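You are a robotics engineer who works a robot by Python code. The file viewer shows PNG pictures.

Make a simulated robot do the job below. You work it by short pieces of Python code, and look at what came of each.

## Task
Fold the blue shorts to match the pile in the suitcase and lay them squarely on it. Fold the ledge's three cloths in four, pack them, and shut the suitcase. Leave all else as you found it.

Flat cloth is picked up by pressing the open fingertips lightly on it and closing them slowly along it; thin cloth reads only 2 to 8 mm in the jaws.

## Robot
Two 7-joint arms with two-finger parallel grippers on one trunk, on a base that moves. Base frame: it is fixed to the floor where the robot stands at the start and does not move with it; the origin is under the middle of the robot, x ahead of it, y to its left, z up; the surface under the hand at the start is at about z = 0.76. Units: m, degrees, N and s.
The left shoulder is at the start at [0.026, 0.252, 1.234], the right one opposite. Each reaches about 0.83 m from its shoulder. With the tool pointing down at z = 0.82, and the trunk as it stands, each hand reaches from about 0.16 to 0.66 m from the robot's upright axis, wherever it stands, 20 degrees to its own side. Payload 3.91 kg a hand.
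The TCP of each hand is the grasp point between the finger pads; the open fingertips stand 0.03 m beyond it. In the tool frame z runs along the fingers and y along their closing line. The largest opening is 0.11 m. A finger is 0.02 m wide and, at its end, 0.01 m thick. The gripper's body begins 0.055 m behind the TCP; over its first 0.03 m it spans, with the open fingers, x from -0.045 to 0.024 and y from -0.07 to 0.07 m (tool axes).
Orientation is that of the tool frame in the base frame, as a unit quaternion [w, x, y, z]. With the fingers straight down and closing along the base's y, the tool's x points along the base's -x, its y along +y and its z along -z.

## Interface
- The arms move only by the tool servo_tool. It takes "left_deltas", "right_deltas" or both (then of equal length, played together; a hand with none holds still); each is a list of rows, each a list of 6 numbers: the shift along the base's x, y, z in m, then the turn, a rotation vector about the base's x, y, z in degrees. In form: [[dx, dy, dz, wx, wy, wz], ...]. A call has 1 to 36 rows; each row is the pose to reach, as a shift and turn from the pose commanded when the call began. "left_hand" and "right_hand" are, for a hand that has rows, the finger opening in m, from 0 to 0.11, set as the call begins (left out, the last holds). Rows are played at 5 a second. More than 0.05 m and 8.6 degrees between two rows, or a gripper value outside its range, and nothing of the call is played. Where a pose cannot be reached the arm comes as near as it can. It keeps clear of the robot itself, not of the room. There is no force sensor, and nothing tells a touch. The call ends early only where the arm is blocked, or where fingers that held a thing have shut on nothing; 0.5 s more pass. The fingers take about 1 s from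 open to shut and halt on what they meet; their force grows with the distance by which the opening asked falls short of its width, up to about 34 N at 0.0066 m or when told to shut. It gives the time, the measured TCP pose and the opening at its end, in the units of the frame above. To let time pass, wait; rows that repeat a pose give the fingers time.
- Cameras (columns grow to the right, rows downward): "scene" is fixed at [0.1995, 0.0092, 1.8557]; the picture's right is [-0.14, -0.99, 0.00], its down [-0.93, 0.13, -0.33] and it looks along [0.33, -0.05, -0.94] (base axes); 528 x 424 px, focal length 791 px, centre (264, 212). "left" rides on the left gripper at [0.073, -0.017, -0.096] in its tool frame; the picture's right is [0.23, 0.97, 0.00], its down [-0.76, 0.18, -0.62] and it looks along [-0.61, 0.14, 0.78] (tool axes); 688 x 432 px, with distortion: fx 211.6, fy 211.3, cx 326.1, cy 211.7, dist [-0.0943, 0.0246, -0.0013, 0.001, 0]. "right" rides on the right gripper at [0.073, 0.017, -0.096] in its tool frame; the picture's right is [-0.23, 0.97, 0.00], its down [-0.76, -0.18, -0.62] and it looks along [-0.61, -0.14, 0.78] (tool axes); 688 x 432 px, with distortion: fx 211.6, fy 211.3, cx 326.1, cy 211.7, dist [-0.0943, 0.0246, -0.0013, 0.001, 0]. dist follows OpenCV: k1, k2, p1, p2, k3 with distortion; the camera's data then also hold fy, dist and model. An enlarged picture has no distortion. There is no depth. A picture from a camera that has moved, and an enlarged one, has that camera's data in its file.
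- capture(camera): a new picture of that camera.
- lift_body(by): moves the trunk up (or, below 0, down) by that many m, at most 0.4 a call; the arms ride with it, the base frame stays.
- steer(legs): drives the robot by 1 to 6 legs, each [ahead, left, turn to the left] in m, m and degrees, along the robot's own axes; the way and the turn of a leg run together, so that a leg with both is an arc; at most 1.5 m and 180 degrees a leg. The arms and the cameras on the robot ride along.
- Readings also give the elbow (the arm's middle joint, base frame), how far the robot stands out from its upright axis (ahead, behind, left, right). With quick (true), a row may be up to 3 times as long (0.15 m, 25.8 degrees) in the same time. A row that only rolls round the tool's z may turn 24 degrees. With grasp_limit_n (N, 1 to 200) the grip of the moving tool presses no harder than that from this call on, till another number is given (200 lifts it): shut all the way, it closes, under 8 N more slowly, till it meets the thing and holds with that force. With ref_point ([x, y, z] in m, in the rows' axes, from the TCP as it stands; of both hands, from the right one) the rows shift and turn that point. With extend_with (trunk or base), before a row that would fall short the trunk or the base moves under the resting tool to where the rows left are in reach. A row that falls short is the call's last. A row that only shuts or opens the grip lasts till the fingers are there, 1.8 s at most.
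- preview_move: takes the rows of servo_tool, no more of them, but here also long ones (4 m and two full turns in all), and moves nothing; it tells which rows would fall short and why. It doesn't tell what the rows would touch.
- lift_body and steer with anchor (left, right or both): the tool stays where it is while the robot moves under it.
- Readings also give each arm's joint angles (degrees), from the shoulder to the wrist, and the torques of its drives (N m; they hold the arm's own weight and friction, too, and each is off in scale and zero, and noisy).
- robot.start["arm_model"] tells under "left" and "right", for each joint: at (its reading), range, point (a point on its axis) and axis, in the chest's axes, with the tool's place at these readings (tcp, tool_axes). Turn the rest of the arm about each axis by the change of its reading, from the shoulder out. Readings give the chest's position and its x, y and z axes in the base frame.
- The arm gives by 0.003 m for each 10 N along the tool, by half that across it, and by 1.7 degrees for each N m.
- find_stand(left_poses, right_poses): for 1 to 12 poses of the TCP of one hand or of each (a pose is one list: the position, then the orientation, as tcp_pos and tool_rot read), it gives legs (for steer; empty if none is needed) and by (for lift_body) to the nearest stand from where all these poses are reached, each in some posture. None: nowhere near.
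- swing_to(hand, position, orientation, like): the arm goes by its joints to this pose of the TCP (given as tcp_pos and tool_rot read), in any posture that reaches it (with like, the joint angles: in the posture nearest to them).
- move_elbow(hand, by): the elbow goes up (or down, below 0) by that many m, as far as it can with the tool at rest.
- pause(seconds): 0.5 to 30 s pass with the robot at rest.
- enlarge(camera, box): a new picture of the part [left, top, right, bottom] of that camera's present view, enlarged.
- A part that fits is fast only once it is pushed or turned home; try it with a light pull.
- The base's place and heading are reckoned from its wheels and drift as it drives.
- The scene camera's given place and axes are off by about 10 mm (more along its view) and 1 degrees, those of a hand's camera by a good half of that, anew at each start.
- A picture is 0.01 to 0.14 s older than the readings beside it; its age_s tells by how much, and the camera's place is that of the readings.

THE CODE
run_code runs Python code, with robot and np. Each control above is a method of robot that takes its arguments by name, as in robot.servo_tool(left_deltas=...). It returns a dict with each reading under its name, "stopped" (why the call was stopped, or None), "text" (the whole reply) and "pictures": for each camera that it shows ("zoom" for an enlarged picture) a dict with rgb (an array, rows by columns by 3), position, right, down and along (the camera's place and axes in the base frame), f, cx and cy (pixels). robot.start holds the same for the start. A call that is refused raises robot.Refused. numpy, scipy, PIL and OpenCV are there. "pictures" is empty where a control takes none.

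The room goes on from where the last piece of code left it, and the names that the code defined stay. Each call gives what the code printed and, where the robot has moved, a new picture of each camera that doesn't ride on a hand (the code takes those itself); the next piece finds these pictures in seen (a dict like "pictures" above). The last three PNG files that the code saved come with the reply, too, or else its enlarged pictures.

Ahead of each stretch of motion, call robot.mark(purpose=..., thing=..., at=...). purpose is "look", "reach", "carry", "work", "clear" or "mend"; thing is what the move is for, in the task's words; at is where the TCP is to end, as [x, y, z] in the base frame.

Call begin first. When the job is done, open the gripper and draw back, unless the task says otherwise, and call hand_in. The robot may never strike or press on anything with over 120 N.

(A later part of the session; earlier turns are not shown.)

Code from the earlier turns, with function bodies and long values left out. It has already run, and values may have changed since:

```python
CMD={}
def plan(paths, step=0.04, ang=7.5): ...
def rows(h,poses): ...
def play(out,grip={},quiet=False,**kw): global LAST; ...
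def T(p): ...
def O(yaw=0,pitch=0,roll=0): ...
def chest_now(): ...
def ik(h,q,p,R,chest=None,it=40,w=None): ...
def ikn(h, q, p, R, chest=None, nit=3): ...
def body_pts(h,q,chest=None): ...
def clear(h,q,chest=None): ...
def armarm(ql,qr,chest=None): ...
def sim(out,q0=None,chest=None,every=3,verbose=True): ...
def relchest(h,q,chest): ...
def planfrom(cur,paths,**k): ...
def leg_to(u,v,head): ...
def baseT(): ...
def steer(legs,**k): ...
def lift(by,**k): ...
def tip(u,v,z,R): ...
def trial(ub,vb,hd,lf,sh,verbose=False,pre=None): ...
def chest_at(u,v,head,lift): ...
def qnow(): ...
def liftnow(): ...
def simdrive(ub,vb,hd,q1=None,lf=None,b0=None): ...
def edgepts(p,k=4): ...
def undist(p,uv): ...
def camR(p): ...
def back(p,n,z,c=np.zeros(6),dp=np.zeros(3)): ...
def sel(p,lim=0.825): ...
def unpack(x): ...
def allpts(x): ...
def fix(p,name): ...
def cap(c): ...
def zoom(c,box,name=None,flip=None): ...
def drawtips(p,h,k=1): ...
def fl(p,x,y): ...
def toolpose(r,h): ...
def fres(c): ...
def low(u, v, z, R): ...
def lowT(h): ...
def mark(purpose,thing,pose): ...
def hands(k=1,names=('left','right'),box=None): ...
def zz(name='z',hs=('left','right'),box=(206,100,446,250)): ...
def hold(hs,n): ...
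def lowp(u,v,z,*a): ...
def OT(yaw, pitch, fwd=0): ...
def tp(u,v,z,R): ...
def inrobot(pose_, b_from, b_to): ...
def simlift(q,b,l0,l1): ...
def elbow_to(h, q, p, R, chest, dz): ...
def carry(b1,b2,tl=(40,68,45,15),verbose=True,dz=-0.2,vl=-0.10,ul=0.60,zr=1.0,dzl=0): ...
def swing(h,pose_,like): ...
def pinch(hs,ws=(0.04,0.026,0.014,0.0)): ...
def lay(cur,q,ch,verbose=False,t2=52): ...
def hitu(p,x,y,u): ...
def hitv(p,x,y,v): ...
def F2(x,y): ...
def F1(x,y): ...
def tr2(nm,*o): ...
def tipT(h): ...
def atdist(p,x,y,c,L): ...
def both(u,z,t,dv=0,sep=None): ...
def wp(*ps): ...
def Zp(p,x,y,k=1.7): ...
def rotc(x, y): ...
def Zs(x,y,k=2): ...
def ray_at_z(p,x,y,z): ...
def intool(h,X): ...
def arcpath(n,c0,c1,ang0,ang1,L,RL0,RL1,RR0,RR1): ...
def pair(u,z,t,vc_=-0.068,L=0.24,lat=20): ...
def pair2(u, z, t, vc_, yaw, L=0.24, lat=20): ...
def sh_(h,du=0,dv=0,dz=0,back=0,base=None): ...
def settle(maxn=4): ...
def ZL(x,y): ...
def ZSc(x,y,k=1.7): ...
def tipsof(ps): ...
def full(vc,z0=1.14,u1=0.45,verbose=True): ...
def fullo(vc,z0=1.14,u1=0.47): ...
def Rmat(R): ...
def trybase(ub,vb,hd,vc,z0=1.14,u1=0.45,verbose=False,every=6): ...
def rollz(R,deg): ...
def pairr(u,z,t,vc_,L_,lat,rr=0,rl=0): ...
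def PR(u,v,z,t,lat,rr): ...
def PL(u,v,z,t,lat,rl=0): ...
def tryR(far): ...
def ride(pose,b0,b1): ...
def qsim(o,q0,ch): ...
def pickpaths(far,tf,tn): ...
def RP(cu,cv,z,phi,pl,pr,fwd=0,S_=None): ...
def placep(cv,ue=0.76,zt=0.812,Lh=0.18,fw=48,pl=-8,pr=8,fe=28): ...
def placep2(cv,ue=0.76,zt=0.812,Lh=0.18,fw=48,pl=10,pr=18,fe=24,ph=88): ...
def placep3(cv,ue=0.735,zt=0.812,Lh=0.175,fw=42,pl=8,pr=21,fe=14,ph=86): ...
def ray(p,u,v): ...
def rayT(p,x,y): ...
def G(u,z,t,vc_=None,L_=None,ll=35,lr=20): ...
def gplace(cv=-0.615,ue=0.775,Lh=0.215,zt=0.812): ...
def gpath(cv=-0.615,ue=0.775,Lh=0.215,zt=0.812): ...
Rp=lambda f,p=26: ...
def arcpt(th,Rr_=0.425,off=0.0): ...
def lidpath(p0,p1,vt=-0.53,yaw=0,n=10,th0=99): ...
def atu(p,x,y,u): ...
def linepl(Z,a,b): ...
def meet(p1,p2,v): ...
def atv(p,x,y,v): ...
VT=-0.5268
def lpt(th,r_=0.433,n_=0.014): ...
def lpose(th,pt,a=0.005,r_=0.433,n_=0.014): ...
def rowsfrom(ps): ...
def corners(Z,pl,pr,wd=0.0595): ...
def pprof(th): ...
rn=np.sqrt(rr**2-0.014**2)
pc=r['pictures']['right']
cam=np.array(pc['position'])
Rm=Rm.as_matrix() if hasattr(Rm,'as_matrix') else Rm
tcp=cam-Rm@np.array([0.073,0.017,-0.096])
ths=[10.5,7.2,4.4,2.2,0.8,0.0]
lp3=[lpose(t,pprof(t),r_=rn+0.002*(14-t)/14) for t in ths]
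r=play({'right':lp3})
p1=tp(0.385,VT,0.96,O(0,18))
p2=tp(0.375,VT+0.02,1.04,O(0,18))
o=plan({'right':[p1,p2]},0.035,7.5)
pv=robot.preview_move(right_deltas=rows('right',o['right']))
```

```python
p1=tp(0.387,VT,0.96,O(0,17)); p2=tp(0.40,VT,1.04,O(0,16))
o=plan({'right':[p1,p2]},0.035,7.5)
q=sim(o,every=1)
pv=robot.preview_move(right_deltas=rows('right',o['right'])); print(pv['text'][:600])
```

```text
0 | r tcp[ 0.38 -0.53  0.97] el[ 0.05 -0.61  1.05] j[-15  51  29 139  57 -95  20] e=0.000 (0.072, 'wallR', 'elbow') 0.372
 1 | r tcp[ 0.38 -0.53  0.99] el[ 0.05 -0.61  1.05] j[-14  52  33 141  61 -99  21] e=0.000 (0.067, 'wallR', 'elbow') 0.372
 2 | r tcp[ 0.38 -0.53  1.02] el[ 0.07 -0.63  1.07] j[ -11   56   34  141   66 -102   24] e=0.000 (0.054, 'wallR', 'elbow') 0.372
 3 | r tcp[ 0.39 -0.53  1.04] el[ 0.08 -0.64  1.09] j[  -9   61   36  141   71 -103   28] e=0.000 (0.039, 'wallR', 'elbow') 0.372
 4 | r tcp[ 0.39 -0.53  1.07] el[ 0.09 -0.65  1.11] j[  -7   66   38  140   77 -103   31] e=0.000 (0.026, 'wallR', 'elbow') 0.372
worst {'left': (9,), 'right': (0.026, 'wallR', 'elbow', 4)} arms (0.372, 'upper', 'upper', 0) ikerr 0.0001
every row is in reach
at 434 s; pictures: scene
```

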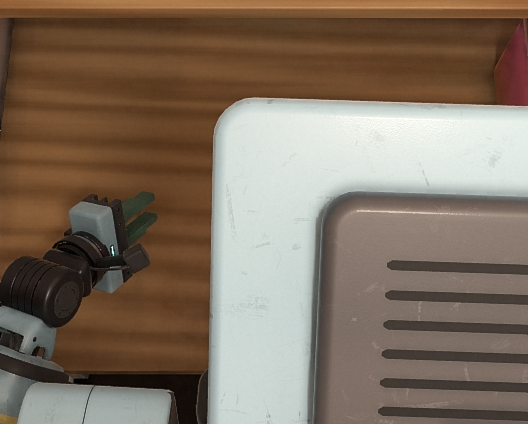

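```python
p1=tp(0.387,VT,0.96,O(0,18)); p2=tp(0.412,VT,1.06,O(0,24))
o=plan({'right':[p1,p2]},0.035,7.5)
q=sim(o,every=1)
pv=robot.preview_move(right_deltas=rows('right',o['right'])); print(pv['text'][:600])
assert 'every row is in reach' in pv['text']
mark('clear','suitcase lid',p2)
r=play(hold(('right',),1),grip={'right':0.085},quiet=True); print(r['right_grip_width'])
o2={'right':o['right'],'left':[CMD['left']]*len(o['right'])}
r=play(o2,grip={'left':0.085})
print(tipT('right'),tipT('left'))
P=hands(1.3,('left','right'))
Z=zoom('right',[130,10,620,260],'shut')
```

```text
0 | r tcp[ 0.38 -0.53  0.97] el[ 0.04 -0.61  1.05] j[-15  51  30 139  56 -95  20] e=0.000 (0.074, 'wallR', 'elbow') 0.372
 1 | r tcp[ 0.38 -0.53  0.99] el[ 0.05 -0.61  1.05] j[-15  51  33 141  60 -98  21] e=0.000 (0.07, 'wallR', 'elbow') 0.372
 2 | r tcp[ 0.39 -0.53  1.02] el[ 0.06 -0.62  1.06] j[ -11   54   36  142   65 -101   23] e=0.000 (0.06, 'wallR', 'elbow') 0.372
 3 | r tcp[ 0.39 -0.53  1.05] el[ 0.08 -0.63  1.07] j[  -8   58   39  143   70 -102   26] e=0.000 (0.048, 'wallR', 'elbow') 0.372
 4 | r tcp[ 0.4  -0.53  1.09] el[ 0.09 -0.65  1.1 ] j[  -5   62   41  142   75 -102   29] e=0.000 (0.035, 'wallR', 'elbow') 0.372
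worst {'left': (9,), 'right': (0.035, 'wallR', 'elbow', 4)} arms (0.372, 'upper', 'upper', 0) ikerr 0.0
every row is in reach
0.0849
t=436.4 stop=None base=[0.1055, -0.1072, -10.9] trunk=[-0.487, 0.028] chest=[0.1126, -0.1086, 1.2381]
  left: tcp=[0.5527, 0.1229, 0.8685] q=[0.091, -0.535, 0.714, -0.443] w=0.0853 elbow=[0.155, 0.3481, 0.977] j=[-6.9, 37.6, 2.7, 120.1, 53.3, -43.6, 93.8] tq=[3.08, 11.0, 3.15, 6.15, 0.38, 0.61, -0.1]
  right: tcp=[0.3247, -0.5768, 1.0878] q=[0.207, 0.066, 0.976, -0.012] w=0.0849 elbow=[-0.0009, -0.6549, 1.1019] j=[-7.2, 63.0, 43.0, 142.1, 75.6, -100.9, 28.9] tq=[3.55, 15.06, 4.74, 0.46, -0.36, 0.36, 0.09]
[ 0.4131 -0.5265  1.0604] [0.5507 0.1843 0.8508]
at 436 s; pictures: scene, hands.png, shut.png
```

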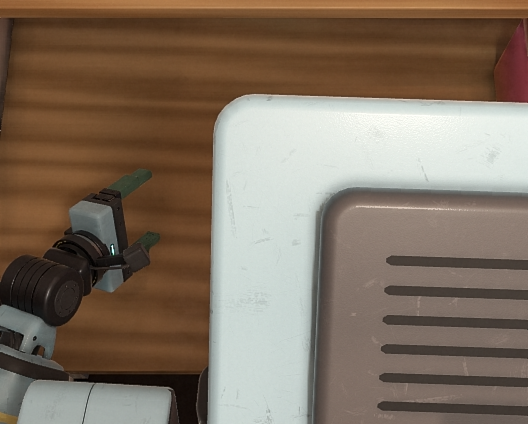

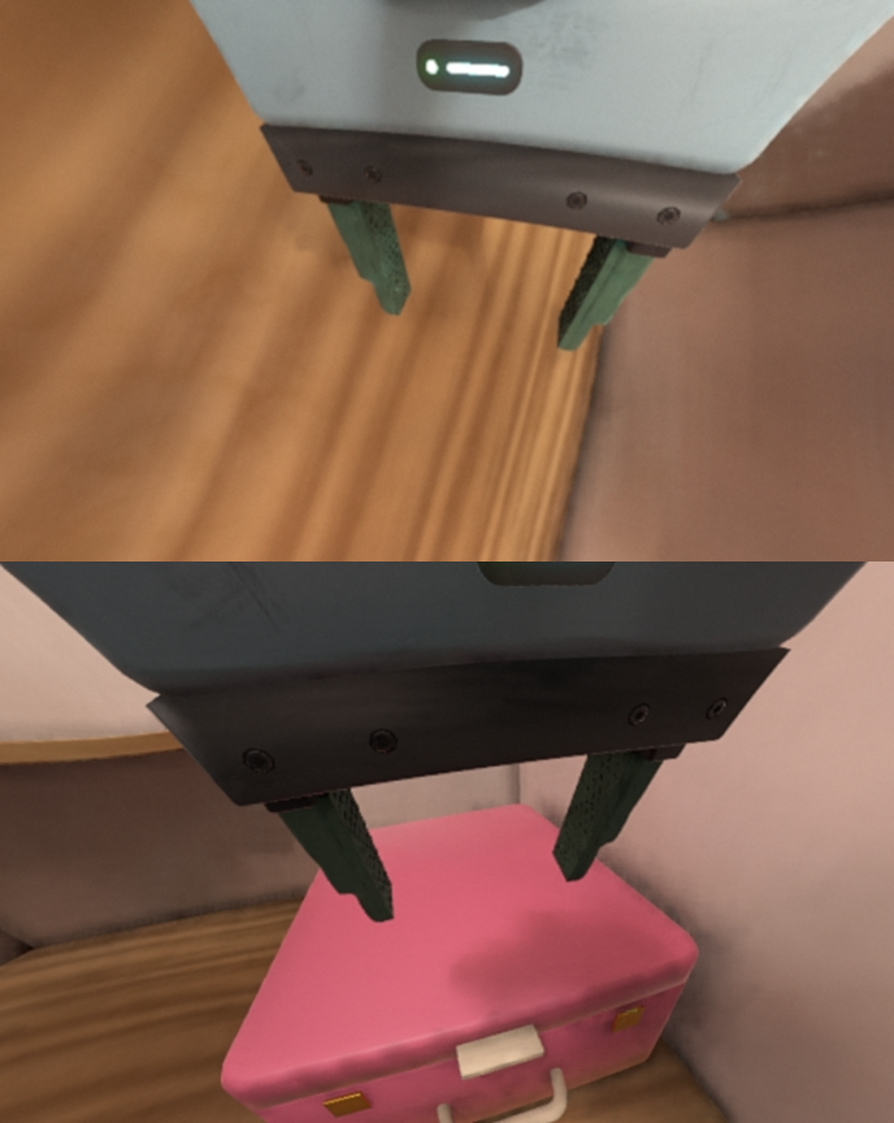

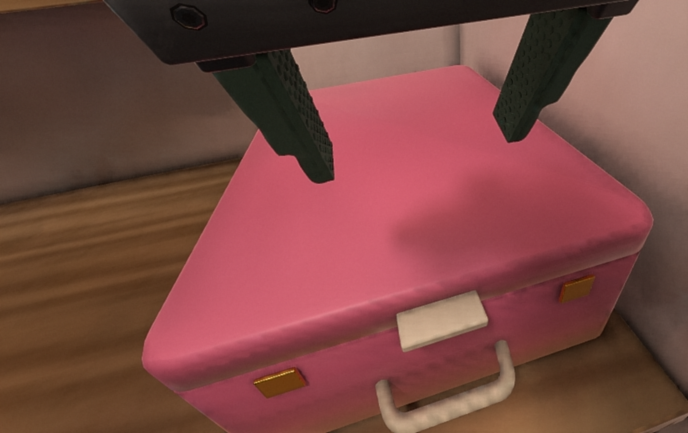

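```python
Z1=zoom('right',[380,0,540,100],'seamL')
Z2=zoom('right',[140,50,300,150],'seamR')
Z3=zoom('right',[250,20,370,95],'seamM')
```

```text
at 436 s; pictures: seamL.png, seamR.png, seamM.png
```

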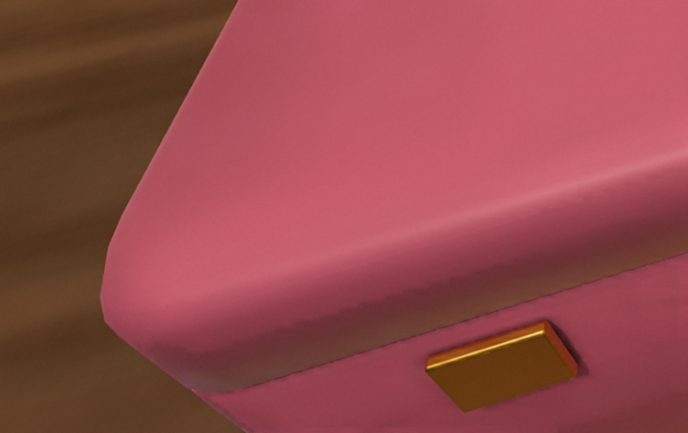

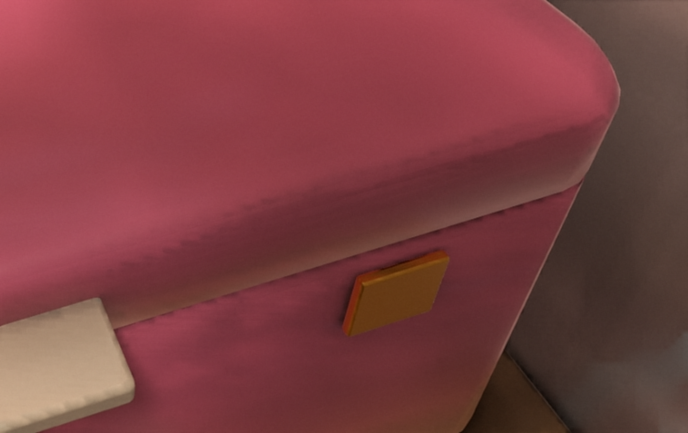

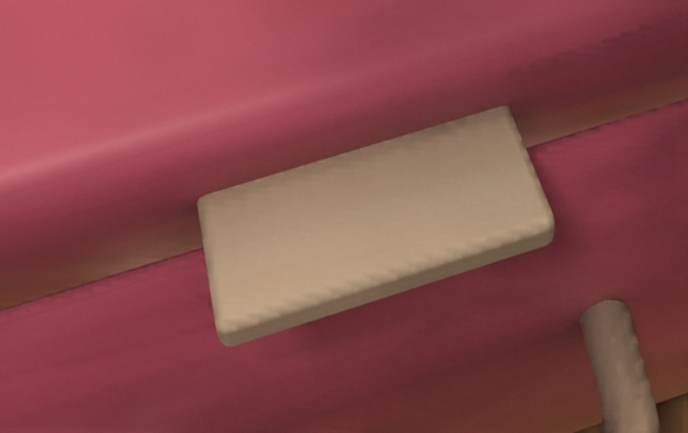

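Request:
hand_in()

```text
Handed in.
```

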